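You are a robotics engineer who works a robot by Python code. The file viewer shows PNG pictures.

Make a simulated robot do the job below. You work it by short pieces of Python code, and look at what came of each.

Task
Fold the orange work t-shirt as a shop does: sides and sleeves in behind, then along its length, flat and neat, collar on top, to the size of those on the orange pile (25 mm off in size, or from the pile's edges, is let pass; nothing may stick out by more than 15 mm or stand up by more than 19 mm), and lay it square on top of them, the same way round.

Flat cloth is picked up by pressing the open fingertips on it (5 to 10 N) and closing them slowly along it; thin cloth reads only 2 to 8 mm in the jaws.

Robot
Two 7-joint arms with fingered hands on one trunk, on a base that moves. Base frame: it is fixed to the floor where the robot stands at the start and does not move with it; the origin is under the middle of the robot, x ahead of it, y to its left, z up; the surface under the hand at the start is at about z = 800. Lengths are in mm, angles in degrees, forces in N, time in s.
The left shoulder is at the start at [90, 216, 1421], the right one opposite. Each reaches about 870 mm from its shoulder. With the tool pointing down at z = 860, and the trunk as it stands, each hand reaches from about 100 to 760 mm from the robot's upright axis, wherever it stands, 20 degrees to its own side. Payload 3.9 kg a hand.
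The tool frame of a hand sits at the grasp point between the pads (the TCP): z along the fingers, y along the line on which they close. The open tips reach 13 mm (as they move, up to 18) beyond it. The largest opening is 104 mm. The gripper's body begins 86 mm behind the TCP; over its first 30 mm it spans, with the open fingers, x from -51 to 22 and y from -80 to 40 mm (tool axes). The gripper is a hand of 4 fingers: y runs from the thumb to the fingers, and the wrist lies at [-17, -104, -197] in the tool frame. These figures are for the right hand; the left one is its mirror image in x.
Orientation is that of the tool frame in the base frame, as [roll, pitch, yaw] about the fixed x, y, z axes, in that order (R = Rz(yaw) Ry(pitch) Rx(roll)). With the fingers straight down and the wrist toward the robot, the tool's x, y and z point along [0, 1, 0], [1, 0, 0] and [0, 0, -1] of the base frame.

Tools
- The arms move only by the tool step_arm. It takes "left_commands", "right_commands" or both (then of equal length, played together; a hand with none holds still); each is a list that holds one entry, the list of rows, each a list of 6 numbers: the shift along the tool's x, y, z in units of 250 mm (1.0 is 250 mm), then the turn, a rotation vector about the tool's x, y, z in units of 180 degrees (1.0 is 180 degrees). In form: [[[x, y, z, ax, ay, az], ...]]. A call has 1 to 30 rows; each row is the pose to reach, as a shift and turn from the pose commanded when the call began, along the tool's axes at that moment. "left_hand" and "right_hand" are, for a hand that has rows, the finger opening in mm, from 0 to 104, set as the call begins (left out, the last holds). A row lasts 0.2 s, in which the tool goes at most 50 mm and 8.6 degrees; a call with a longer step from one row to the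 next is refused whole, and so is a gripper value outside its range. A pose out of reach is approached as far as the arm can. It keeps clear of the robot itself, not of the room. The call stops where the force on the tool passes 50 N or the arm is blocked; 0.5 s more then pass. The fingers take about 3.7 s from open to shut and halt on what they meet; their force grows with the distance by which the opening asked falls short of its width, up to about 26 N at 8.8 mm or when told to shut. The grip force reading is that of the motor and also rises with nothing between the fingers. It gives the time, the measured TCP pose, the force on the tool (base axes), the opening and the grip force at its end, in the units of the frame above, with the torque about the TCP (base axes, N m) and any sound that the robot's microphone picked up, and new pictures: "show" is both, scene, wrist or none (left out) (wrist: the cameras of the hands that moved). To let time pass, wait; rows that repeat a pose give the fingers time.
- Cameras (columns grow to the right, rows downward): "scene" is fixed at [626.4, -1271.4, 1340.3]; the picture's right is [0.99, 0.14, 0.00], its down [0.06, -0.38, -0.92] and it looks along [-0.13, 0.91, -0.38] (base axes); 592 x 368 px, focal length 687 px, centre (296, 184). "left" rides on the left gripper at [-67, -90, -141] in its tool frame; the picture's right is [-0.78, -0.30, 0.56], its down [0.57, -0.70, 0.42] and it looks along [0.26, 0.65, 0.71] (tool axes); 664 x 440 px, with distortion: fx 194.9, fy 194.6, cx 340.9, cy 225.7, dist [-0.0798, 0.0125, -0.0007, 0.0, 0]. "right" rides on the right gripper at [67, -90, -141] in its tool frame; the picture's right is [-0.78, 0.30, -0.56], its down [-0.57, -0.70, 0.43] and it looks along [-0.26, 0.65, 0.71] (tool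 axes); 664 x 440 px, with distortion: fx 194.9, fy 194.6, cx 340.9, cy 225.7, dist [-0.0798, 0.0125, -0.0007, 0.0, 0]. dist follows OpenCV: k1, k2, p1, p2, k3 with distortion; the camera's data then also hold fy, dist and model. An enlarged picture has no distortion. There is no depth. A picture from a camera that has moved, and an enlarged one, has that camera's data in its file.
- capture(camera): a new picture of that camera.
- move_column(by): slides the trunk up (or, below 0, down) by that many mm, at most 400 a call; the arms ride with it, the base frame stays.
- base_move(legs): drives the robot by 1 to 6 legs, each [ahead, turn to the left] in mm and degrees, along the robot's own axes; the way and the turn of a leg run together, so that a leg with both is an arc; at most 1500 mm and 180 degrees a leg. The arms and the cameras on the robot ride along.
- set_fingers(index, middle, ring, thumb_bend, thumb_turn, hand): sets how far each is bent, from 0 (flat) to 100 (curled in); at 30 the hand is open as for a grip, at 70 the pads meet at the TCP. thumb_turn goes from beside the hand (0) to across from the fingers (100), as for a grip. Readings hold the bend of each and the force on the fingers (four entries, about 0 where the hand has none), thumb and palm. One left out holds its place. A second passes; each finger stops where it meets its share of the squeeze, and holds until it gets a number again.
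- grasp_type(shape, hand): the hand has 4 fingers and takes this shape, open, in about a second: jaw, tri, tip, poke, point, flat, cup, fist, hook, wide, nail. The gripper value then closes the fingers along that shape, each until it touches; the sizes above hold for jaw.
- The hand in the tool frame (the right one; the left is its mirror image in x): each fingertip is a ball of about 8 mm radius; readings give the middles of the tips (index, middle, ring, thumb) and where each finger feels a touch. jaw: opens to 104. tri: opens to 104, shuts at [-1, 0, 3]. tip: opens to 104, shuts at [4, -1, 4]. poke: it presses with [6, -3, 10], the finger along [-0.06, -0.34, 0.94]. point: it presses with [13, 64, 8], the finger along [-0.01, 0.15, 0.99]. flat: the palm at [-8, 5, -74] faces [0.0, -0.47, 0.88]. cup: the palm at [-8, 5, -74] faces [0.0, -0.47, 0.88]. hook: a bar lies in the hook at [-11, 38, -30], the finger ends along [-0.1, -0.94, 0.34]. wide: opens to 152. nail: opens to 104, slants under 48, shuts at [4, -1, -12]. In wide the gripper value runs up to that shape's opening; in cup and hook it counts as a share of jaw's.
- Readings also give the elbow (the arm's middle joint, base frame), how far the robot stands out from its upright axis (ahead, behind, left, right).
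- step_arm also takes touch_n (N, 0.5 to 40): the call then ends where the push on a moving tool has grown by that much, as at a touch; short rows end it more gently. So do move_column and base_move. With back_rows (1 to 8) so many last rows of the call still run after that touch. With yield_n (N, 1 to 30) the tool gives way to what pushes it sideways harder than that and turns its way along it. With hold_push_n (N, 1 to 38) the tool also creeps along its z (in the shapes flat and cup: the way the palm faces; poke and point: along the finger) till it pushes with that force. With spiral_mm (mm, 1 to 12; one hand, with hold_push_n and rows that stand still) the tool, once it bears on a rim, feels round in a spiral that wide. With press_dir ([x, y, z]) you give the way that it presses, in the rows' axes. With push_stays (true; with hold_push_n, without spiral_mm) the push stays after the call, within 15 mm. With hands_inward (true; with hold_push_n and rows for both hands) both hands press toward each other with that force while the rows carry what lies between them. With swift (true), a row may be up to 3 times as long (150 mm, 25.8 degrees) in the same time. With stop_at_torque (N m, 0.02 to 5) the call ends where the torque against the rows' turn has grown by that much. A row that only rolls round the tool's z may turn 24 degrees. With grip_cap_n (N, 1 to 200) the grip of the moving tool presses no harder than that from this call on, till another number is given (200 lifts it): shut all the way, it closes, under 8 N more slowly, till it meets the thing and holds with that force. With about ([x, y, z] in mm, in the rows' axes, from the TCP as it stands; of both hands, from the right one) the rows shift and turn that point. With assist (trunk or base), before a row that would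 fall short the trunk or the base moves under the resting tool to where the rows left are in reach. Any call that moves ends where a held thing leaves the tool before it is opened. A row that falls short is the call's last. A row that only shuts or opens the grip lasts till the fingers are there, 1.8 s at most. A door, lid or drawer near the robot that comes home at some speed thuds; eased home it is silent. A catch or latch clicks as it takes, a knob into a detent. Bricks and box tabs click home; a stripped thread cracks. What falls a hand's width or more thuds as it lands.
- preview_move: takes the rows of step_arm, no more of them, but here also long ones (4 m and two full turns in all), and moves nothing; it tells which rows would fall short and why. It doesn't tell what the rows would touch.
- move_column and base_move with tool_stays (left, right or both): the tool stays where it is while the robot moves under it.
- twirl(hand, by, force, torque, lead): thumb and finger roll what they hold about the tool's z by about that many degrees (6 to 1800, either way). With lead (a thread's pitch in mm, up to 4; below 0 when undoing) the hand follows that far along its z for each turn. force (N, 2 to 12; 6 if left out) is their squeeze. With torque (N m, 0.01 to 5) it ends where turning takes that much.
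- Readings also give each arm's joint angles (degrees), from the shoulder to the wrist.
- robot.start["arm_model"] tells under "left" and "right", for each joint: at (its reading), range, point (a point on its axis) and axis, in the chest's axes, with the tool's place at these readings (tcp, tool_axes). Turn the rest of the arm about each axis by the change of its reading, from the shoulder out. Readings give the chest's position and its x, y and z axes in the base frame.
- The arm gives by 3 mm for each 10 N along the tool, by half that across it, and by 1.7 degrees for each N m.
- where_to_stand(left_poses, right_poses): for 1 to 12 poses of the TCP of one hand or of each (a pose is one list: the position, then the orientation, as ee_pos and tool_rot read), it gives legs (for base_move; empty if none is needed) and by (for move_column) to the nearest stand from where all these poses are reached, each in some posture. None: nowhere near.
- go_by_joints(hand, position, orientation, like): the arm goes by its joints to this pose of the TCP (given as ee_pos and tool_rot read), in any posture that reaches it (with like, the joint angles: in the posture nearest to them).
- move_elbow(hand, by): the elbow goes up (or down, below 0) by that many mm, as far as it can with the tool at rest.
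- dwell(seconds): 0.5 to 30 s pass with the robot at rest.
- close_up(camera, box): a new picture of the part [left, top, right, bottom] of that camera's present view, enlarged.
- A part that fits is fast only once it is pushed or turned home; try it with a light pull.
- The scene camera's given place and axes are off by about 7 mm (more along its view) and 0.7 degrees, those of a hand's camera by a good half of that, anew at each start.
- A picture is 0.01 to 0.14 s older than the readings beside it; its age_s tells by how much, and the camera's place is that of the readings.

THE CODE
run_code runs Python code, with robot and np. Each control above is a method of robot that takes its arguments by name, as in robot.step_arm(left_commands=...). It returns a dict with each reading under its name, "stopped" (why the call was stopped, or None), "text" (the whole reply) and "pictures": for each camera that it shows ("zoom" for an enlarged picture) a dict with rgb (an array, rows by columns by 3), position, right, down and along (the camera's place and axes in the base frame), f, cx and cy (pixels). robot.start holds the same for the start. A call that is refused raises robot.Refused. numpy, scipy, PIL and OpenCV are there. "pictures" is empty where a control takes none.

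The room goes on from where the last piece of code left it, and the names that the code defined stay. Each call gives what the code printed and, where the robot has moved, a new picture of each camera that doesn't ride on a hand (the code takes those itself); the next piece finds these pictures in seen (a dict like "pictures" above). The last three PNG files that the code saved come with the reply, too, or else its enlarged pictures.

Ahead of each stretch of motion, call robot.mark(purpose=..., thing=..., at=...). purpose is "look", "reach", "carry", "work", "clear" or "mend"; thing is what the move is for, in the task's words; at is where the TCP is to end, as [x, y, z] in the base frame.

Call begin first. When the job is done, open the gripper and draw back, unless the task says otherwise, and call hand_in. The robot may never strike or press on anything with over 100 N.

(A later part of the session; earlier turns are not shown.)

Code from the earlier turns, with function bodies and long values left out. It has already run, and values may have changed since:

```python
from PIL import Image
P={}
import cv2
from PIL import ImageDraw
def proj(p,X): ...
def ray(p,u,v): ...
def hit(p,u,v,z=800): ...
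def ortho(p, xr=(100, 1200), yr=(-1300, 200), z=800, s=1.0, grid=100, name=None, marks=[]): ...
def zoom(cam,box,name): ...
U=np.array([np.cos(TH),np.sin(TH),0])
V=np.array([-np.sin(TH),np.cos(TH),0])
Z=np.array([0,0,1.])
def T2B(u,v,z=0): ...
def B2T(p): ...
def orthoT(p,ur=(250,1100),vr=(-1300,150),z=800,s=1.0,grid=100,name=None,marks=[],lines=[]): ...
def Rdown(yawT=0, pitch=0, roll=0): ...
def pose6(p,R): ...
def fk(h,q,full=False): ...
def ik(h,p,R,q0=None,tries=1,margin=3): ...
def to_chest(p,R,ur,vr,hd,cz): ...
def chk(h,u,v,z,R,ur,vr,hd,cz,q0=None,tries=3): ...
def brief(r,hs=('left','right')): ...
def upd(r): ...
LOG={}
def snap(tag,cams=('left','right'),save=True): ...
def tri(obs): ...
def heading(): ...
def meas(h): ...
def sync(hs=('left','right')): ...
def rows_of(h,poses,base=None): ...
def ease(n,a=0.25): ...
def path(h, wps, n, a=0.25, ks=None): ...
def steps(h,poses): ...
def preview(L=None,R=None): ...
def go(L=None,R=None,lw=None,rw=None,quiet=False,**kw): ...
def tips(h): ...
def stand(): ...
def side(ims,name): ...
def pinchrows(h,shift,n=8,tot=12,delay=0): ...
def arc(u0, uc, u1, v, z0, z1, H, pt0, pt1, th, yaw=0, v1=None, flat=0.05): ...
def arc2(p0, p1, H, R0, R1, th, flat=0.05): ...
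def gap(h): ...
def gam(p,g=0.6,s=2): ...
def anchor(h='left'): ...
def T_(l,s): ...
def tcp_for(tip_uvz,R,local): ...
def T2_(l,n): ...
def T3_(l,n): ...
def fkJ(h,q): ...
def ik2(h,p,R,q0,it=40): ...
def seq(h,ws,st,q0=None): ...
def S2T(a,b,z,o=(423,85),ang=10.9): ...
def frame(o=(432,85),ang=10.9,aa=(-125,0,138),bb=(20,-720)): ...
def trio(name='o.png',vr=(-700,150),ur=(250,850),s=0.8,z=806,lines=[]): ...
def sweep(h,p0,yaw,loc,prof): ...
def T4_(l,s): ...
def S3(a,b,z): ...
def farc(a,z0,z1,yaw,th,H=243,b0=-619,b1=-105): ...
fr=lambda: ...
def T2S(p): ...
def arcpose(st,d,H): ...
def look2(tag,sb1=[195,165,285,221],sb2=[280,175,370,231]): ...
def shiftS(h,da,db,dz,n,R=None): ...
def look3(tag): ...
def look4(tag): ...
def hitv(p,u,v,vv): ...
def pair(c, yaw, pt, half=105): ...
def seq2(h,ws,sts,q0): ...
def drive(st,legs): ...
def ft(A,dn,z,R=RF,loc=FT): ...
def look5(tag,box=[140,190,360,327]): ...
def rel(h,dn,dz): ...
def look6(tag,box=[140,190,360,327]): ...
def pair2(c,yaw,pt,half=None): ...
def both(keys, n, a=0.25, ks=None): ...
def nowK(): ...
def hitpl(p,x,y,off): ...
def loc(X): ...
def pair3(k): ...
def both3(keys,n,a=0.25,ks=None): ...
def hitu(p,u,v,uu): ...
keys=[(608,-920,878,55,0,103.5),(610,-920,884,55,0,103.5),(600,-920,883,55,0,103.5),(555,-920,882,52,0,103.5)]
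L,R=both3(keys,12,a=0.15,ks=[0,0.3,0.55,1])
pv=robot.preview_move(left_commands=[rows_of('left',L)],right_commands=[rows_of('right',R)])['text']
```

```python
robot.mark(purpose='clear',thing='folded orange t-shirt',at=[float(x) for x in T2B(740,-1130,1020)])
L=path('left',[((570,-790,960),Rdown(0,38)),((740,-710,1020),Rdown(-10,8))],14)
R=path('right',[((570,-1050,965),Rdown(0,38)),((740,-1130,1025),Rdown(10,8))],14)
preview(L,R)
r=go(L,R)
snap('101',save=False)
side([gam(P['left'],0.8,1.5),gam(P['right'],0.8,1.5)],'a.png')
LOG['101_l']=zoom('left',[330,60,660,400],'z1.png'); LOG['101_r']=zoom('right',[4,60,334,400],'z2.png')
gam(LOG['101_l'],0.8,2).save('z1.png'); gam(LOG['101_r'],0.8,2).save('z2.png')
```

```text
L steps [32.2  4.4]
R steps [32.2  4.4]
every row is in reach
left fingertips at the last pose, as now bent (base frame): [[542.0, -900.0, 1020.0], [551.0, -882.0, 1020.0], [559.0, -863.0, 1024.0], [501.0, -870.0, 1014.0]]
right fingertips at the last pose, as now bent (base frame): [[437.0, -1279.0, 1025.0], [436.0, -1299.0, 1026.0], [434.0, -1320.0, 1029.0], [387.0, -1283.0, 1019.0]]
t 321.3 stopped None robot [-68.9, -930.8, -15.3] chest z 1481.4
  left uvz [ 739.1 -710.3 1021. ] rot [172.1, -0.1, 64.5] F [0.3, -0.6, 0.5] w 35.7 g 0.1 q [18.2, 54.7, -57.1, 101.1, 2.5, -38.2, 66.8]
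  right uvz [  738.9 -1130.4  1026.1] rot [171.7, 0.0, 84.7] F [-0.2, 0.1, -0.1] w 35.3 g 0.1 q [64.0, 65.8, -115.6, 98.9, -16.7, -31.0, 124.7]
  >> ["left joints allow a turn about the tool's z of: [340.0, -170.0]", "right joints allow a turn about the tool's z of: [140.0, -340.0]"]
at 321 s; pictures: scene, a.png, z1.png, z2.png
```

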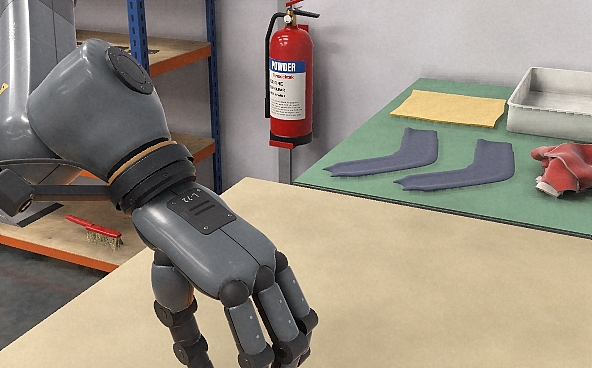

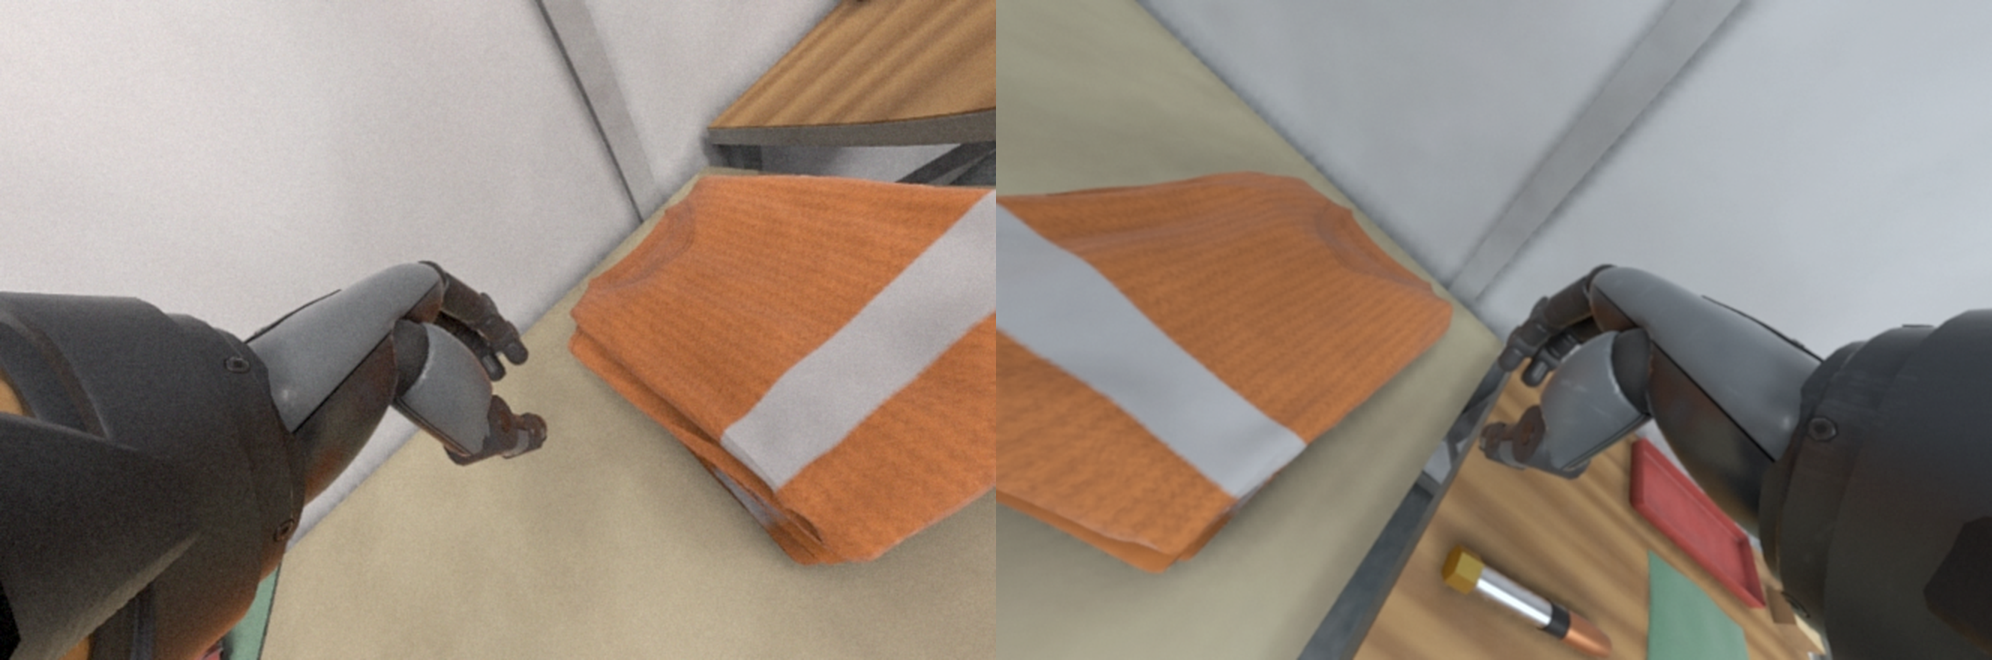

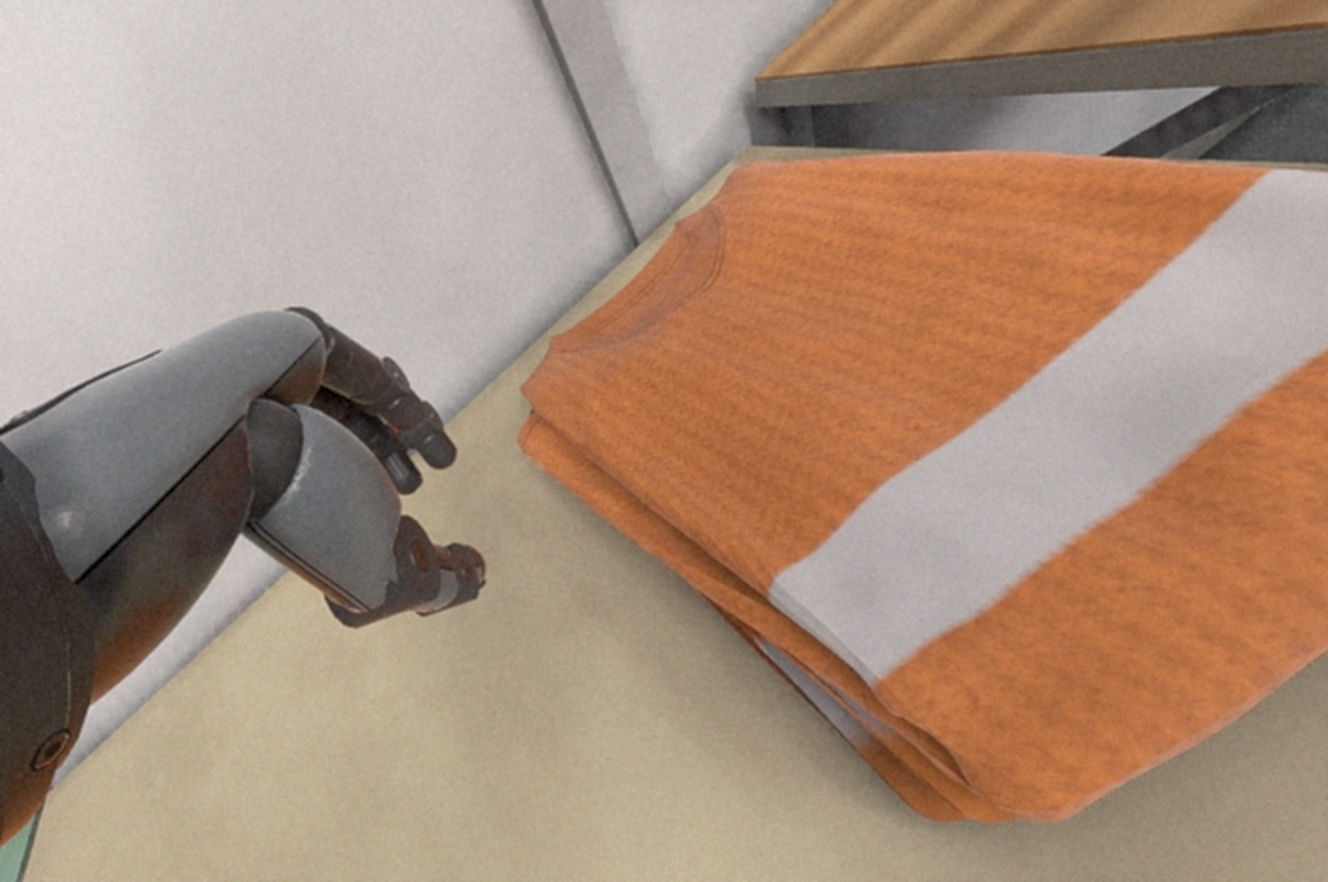

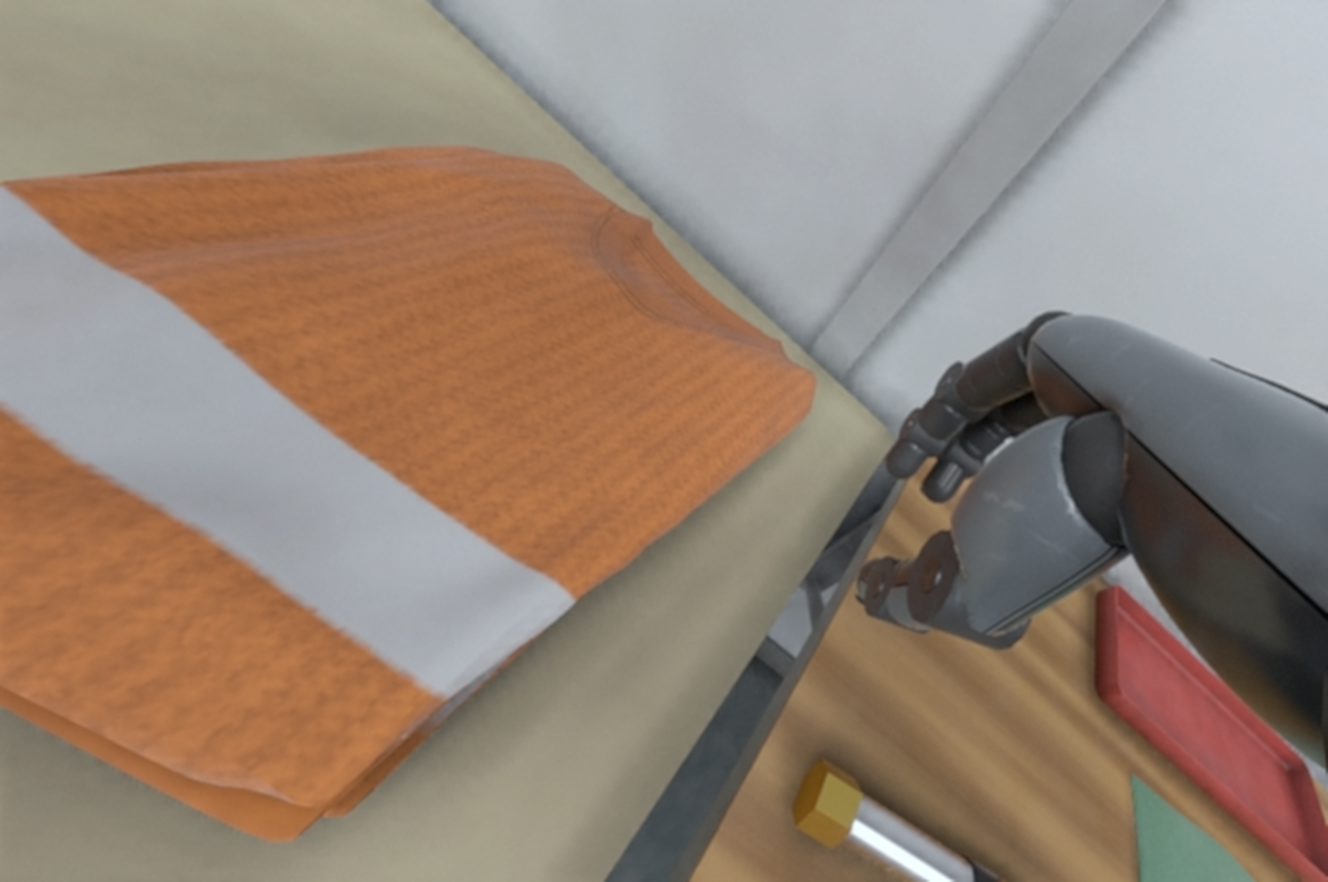

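```python
Z_={}
for nm,cam,box in [('lf','left',[365,100,505,260]),('lm','left',[420,100,660,300]),('ln','left',[450,230,660,400]),('rf','right',[165,100,320,250]),('rm','right',[0,100,240,300]),('rn','right',[0,230,220,400])]:
    Z_[nm]=zoom(cam,box,'z.png'); LOG['102_'+nm]=Z_[nm]
side([gam(Z_['lf'],0.8,1.5),gam(Z_['rf'],0.8,1.5)],'z1.png')
side([gam(Z_['ln'],0.8,1.5),gam(Z_['rn'],0.8,1.5)],'z2.png')
box=[[(600,-783),(950,-783),(950,-1056),(600,-1056),(600,-783)]]
side([orthoT(P['left'],ur=(540,1020),vr=(-1110,-720),z=875,s=2.2,grid=25,lines=box),orthoT(P['right'],ur=(540,1020),vr=(-1110,-720),z=880,s=2.2,grid=25,lines=box)],'o.png')
print(B2T(P['left']['position']),B2T(P['right']['position']))
```

```text
[ 618.85642217 -757.04011039 1147.4       ] [  620.14917915 -1084.45241739  1152.6       ]
at 321 s; pictures: z1.png, z2.png, o.png
```

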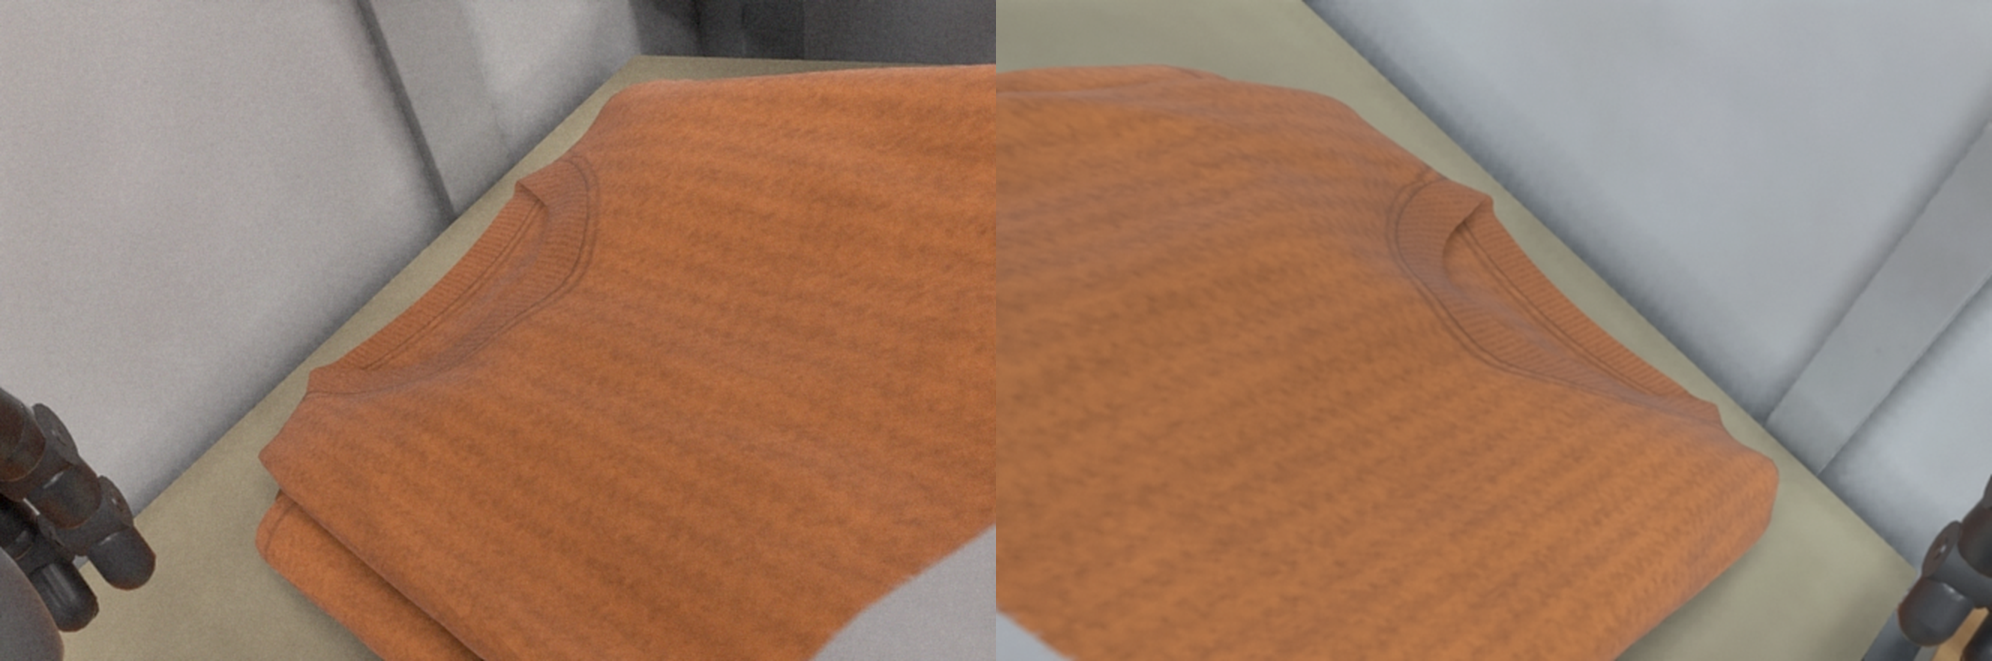

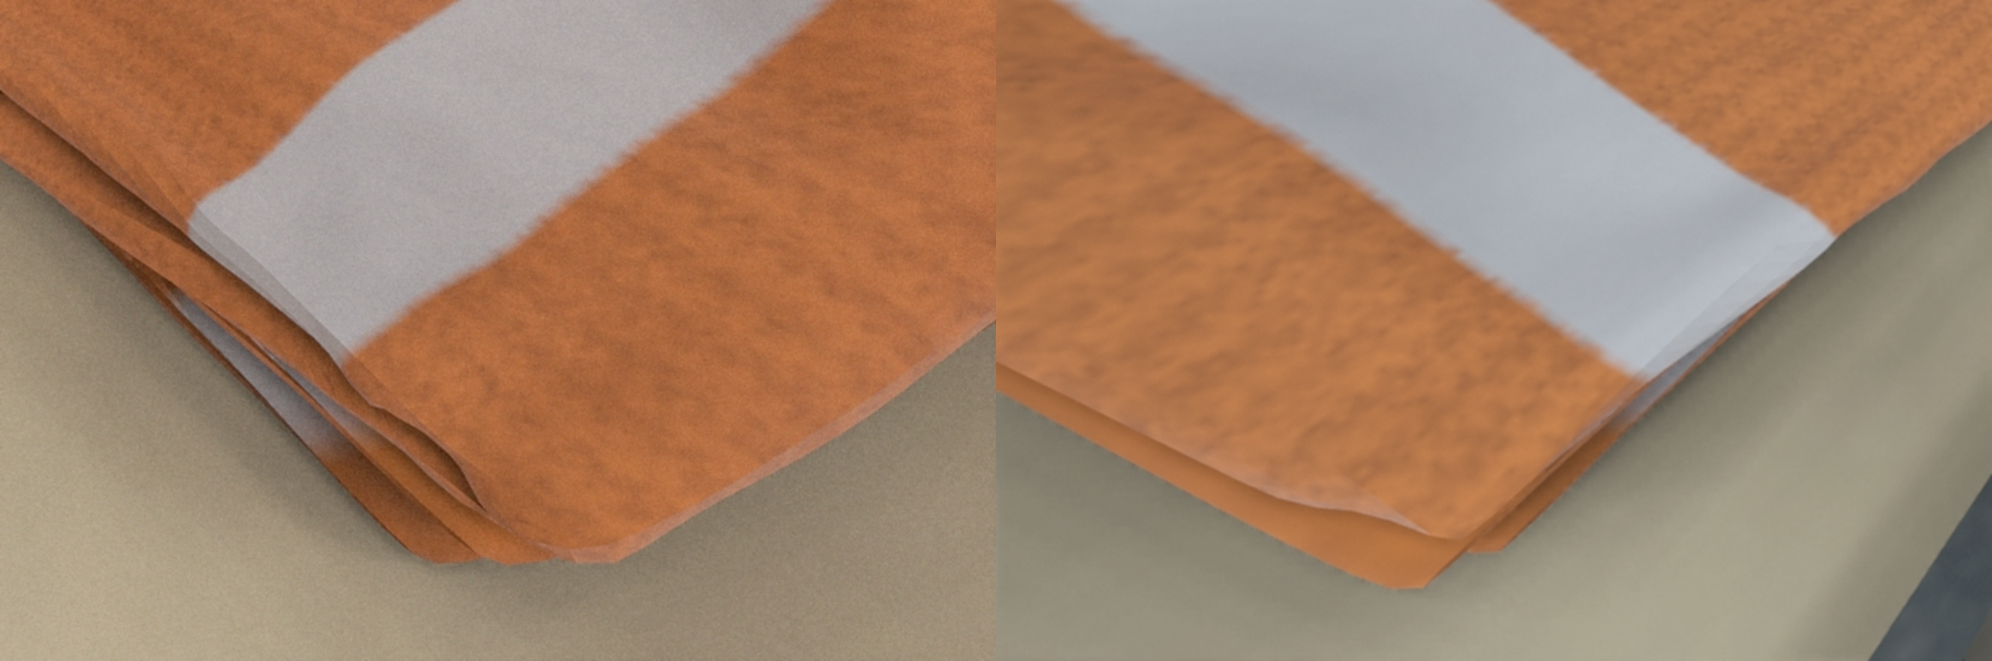

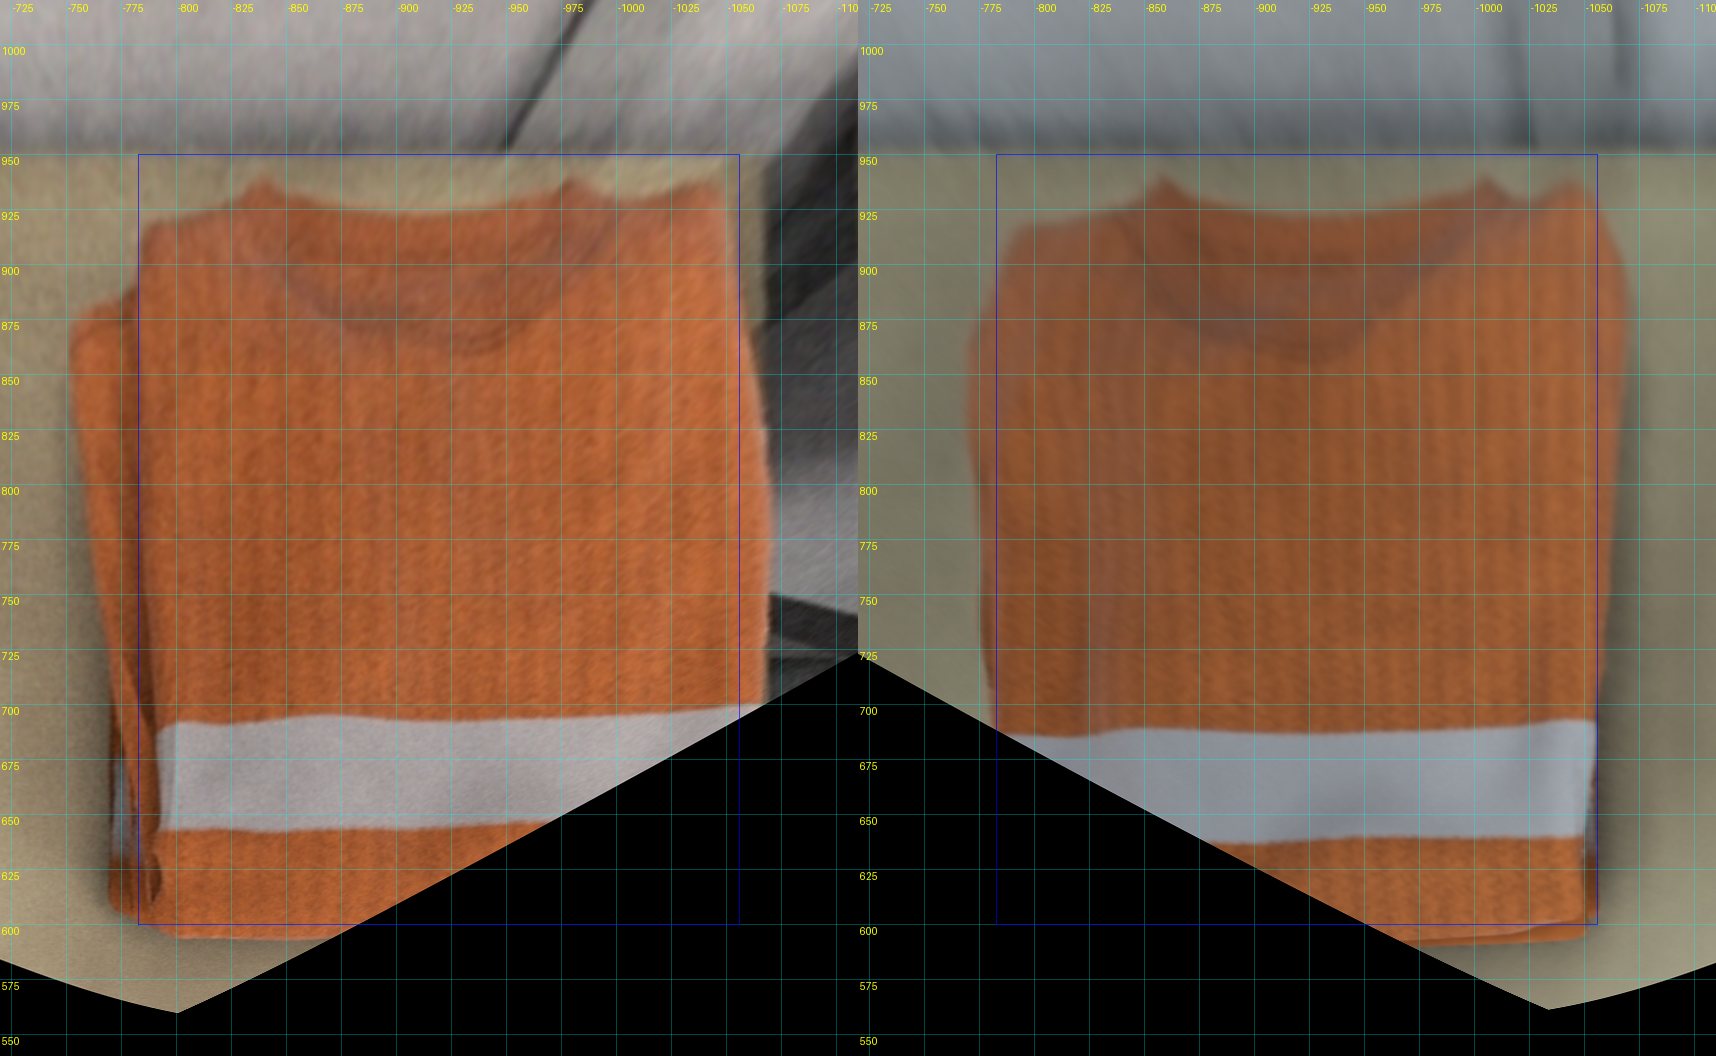

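```python
from scipy import ndimage as ndi
def orth(ps,us,vs,z,du=0):
    Vv,Uu=np.meshgrid(vs,us); W=(Uu[...,None]+du)*U+Vv[...,None]*V+Z*(z if np.isscalar(z) else z[...,None])
    out=np.zeros(Uu.shape,np.float32); m=np.zeros(Uu.shape,bool)
    for p in ps:
        uv=proj(p,W).astype(np.float32); g=p['_g'] if '_g' in p else p.setdefault('_g',np.log(cv2.GaussianBlur(p['rgb'][...,:2].astype(np.float32).mean(2),(0,0),0.8)+5))
        ok=(uv[...,0]>1)&(uv[...,0]<g.shape[1]-2)&(uv[...,1]>1)&(uv[...,1]<g.shape[0]-2)
        o=cv2.remap(g,uv[...,0],uv[...,1],cv2.INTER_LINEAR); out=np.where(ok,o,out); m|=ok
    return out,m
def stereo(A,B,ur=(580,980),vr=(-1085,-740),zs=np.arange(835,920,1.0),dus=(-7,-5,-3),dzB=5,win=9):
    us=np.arange(ur[1],ur[0],-1.); vs=np.arange(vr[1],vr[0],-1.); best=None
    def bp(x): return cv2.GaussianBlur(x,(0,0),1.0)-cv2.GaussianBlur(x,(0,0),4)
    vols=[]
    for du in dus:
        vol=[]
        for z in zs:
            a,ma=orth(A,us,vs,z); b,mb=orth(B,us,vs,z+dzB,du); a=np.clip(bp(a),-.04,.04); b=np.clip(bp(b),-.04,.04); G=lambda x:cv2.GaussianBlur(x,(0,0),win)
            vol.append(np.where(ma&mb,G(a*b)/np.sqrt(G(a*a)*G(b*b)+1e-12),-1))
        vols.append(np.array(vol)); print(du,np.mean(vols[-1].max(0)[60:300,60:290]))
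    vol=np.max(vols,0); return us,vs,zs[vol.argmax(0)],vol.max(0)
us,vs,H,Q=stereo([Z_['lm'],Z_['lf'],Z_['ln']],[Z_['rm'],Z_['rf'],Z_['rn']])
def showH(us,vs,H,Q,name,lo=850,hi=905,q=0.45):
    im=cv2.applyColorMap((np.clip((H-lo)/(hi-lo),0,1)*255).astype(np.uint8),cv2.COLORMAP_JET)[...,::-1].copy(); im[Q<q]=0
    im=Image.fromarray(im).resize((im.shape[1]*3,im.shape[0]*3),Image.NEAREST); d=ImageDraw.Draw(im)
    for i in range(5,len(us),25):
        d.text((0,i*3),str(int(us[i])),fill=(255,255,255))
        for j in range(10,len(vs),25):
            if Q[i,j]>=q: d.text((j*3-8,i*3-5),str(int(H[i,j])),fill=(0,0,0))
    for j in range(10,len(vs),25): d.text((j*3-10,0),str(int(vs[j])),fill=(255,255,255))
    im.save(name)
showH(us,vs,H,Q,'h.png')
for nm,a,b in [('L collar tip',(309,372),(1490-996,198)),('R collar tip',(517,182),(1716-996,404)),('R shoulder',(622,88),(1775-996,462)),('L shoulder',(259,455),(1335-996,97))]:
    print(nm,*tri([('102_lf',a[0]/1.5,a[1]/1.5),('102_rf',b[0]/1.5,b[1]/1.5)]))
```

```text
-7 0.53042465
-5 0.5714214
-3 0.5525018
L collar tip [ 962.7 -843.1  856.6] [1.9, 1.9]
R collar tip [ 967.9 -999.   852.2] [2.8, 2.8]
R shoulder [  941.4 -1047.8   873.2] [2.6, 2.6]
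L shoulder [ 922.  -786.5  872.3] [2.1, 2.1]
at 321 s; pictures: h.png
```

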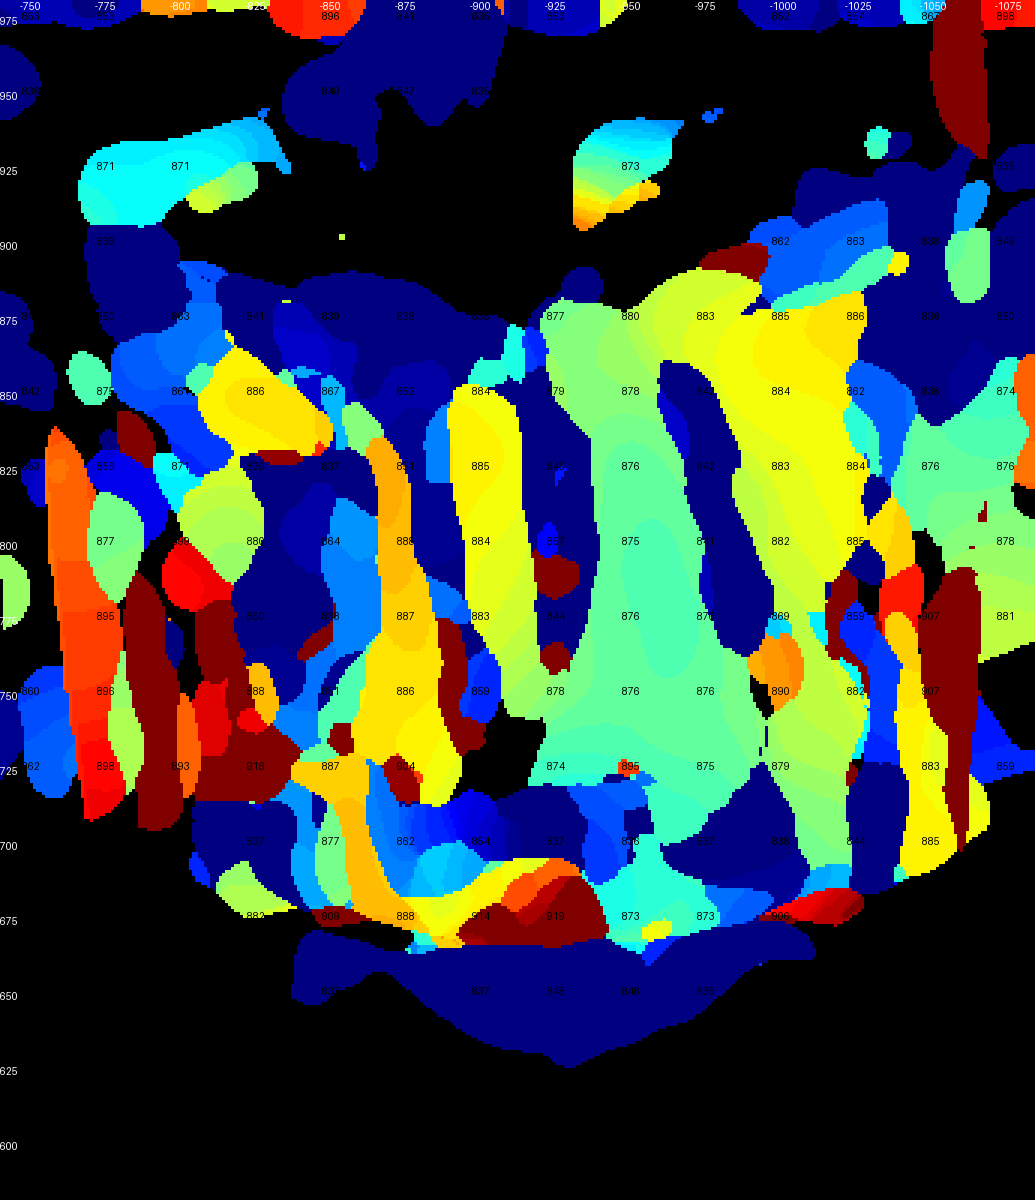

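```python
robot.mark(purpose='mend',thing='hem corner sticking out at the left of the folded orange t-shirt',at=[float(x) for x in T2B(830,-660,900)])
L=path('left',[((830,-660,900),Rdown(-80,28))],14)
R=path('right',[((780,-1140,945),Rdown(70,22))],14)
preview(L,R)
```

```text
L steps [15.1  6.9]
R steps [8.6 5.9]
left hand would fall short: row 10, 11, 12, 13, 14 (row 10: the arm is stretched; short by 17.0 mm and 8.0 degrees; the last pose is in reach with the trunk moved by -200.0 mm; with assist the robot looks for a place from which the rows are in reach)
left fingertips at the last pose, as now bent (base frame): [[612.0, -880.0, 909.0], [632.0, -882.0, 909.0], [653.0, -882.0, 912.0], [626.0, -835.0, 886.0]]
right fingertips at the last pose, as now bent (base frame): [[454.0, -1281.0, 951.0], [471.0, -1292.0, 952.0], [487.0, -1306.0, 955.0], [435.0, -1325.0, 933.0]]
at 321 s; pictures: scene
```

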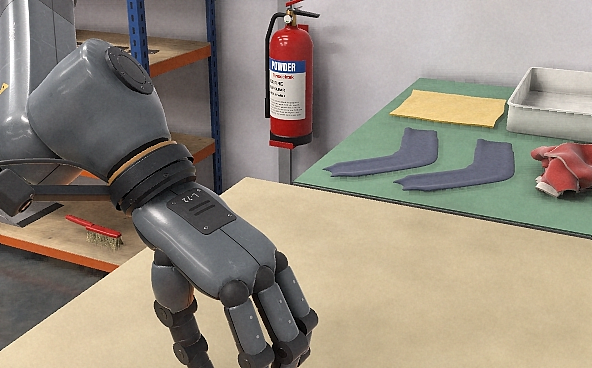

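```python
r=upd(robot.move_column(by=-190,tool_stays='both')); brief(r); sync()
L=path('left',[((830,-660,900),Rdown(-80,28))],14)
R=path('right',[((780,-1140,945),Rdown(70,22))],14)
pv=robot.preview_move(left_commands=[rows_of('left',L)],right_commands=[rows_of('right',R)])['text']; print(pv[:300])
if 'every row is in reach' in pv:
    r=go(L,R)
snap('105',save=False)
side([gam(P['left'],0.8,1.5),gam(P['right'],0.8,1.5)],'a.png')
LOG['105_l']=zoom('left',[300,60,600,340],'z1.png'); LOG['105_r']=zoom('right',[60,60,360,340],'z2.png')
gam(LOG['105_l'],0.7,2).save('z1.png'); gam(LOG['105_r'],0.7,2).save('z2.png')
```

```text
t 324.8 stopped None robot [-68.9, -930.8, -15.3] chest z 1291.6
  left uvz [ 738.6 -710.6 1021.1] rot [171.9, 0.1, 64.7] F [0.3, -0.3, 0.3] w 35.7 g 0.1 q [29.3, 75.0, -49.4, 127.5, 28.5, -53.6, 63.1]
  right uvz [  738.7 -1130.3  1026.3] rot [172.0, -0.1, 84.6] F [-0.2, 0.1, 0.0] w 35.3 g 0.1 q [98.2, 85.4, -128.9, 126.2, 15.7, -32.4, 99.7]
left hand would fall short: row 14 (row 14: the arm is stretched; short by 4.0 mm and 2.0 degrees; the last pose is in reach with the trunk moved by -50.0 mm; with assist the robot looks for a place from which the rows are in reach)
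left fingertips at the last pose, as now bent (base frame): [[614.0
at 325 s; pictures: scene, a.png, z1.png, z2.png
```

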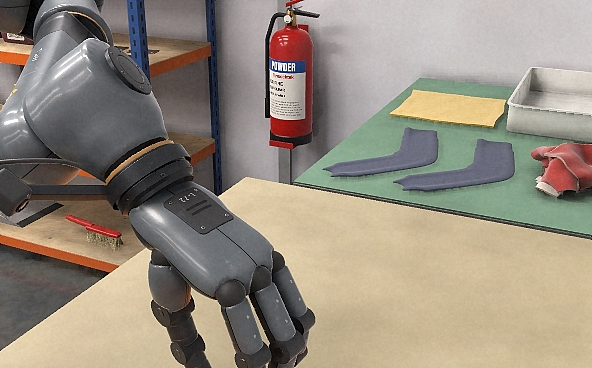

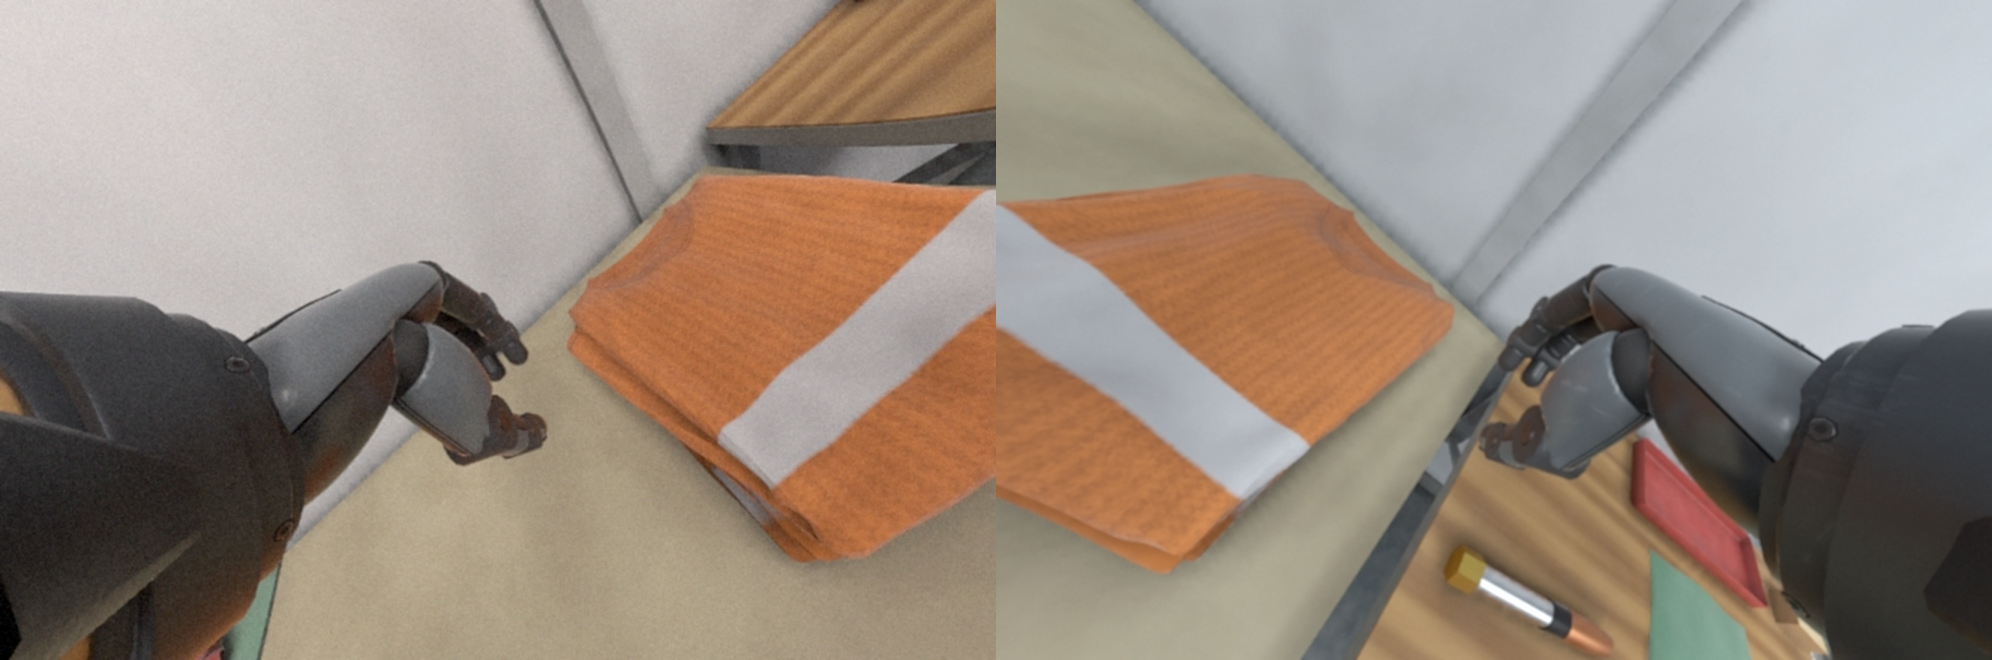

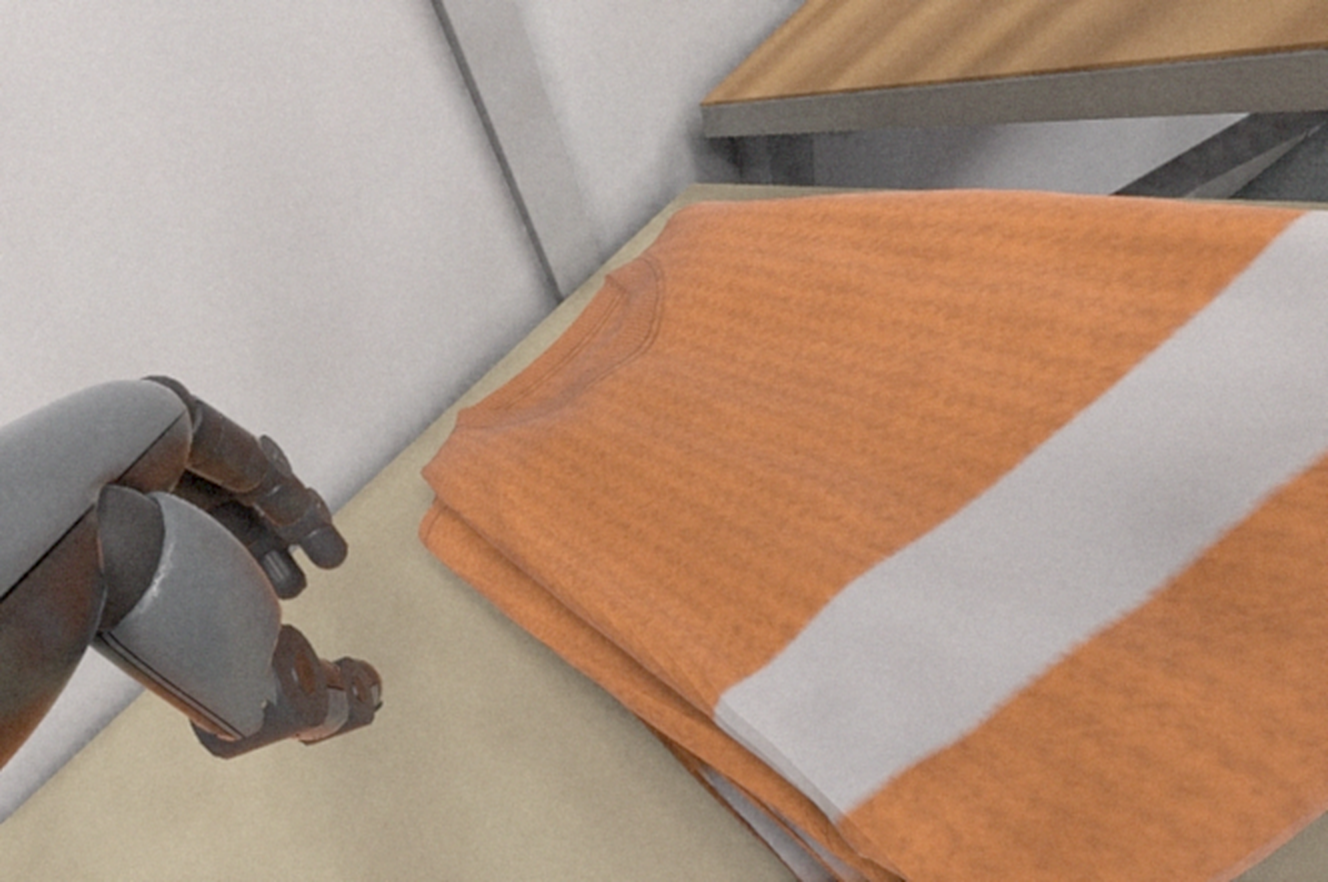

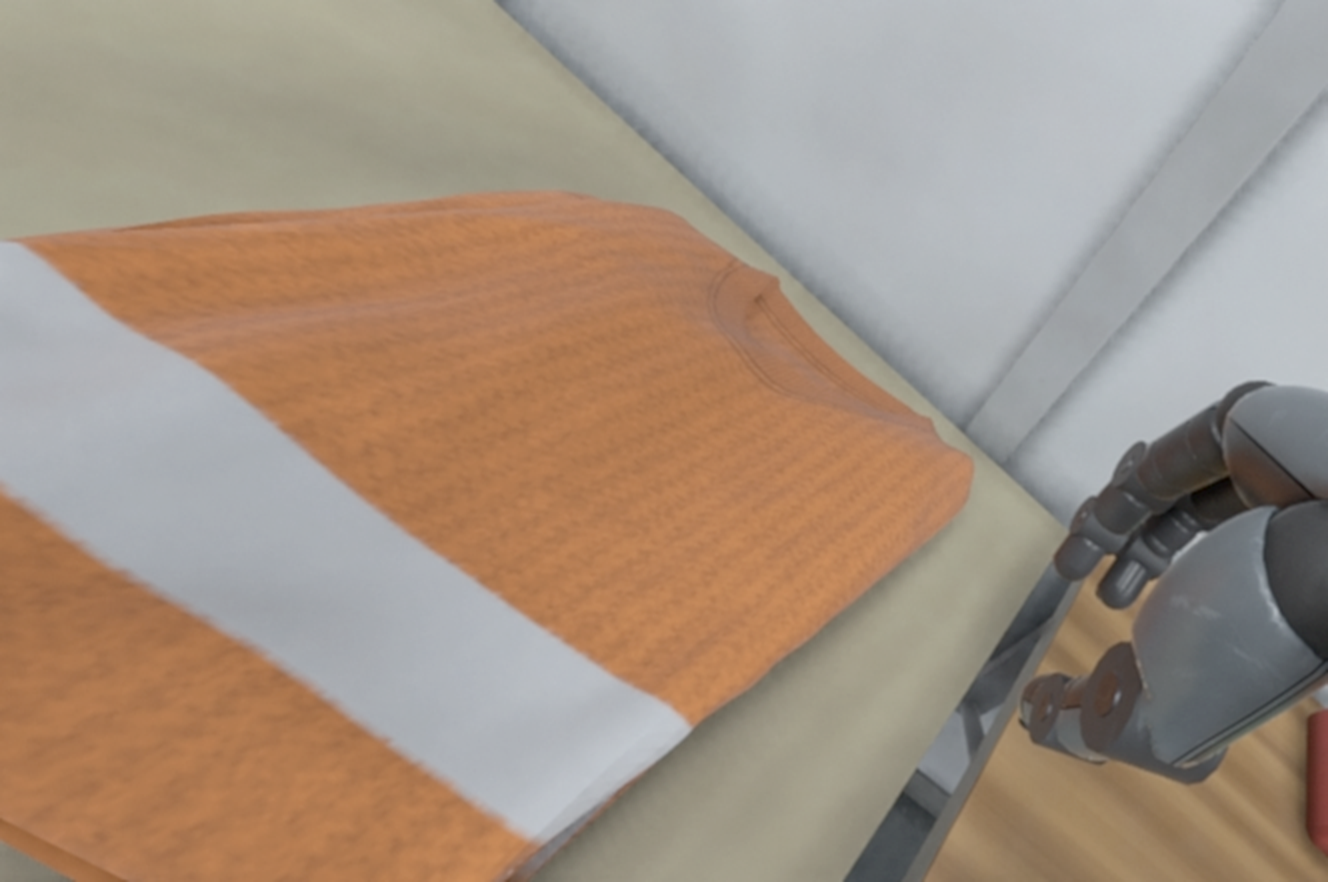

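```python
L=path('left',[((830,-680,900),Rdown(-62,28))],14)
R=path('right',[((780,-1140,945),Rdown(70,22))],14)
pv=robot.preview_move(left_commands=[rows_of('left',L)],right_commands=[rows_of('right',R)])['text']; print(pv[:300])
if 'every row is in reach' in pv:
    r=go(L,R)
    snap('106',save=False)
    side([gam(P['left'],0.8,1.5),gam(P['right'],0.8,1.5)],'a.png')
    LOG['106_l']=zoom('left',[300,60,600,340],'z1.png'); LOG['106_r']=zoom('right',[60,60,360,340],'z2.png')
    gam(LOG['106_l'],0.7,2).save('z1.png'); gam(LOG['106_r'],0.7,2).save('z2.png')
```

```text
every row is in reach
left fingertips at the last pose, as now bent (base frame): [[616.0, -901.0, 908.0], [635.0, -897.0, 908.0], [656.0, -890.0, 911.0], [615.0, -855.0, 885.0]]
right fingertips at the last pose, as now bent (base frame): [[456.0, -1281.0, 950.0], [472.0, -1293.0, 951.0], [489.0, -
t 328.1 stopped None robot [-68.9, -930.8, -15.3] chest z 1291.0
  left uvz [ 829.4 -680.2  899.2] rot [152.2, 0.0, 12.4] F [0.1, 0.0, 0.5] w 35.7 g 0.1 q [70.2, 54.7, -124.8, 63.4, 45.9, 49.6, 39.2]
  right uvz [  780.1 -1140.5   944.5] rot [158.3, 0.1, 144.9] F [0.3, -0.5, -0.2] w 35.3 g 0.1 q [51.1, 67.7, -83.4, 72.2, -9.7, 46.0, 68.8]
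  >> ["left joints allow a turn about the tool's z of: [30.0, -30.0]", "right joints allow a turn about the tool's z of: [200.0, -360.0]"]
at 328 s; pictures: scene, a.png, z1.png, z2.png
```

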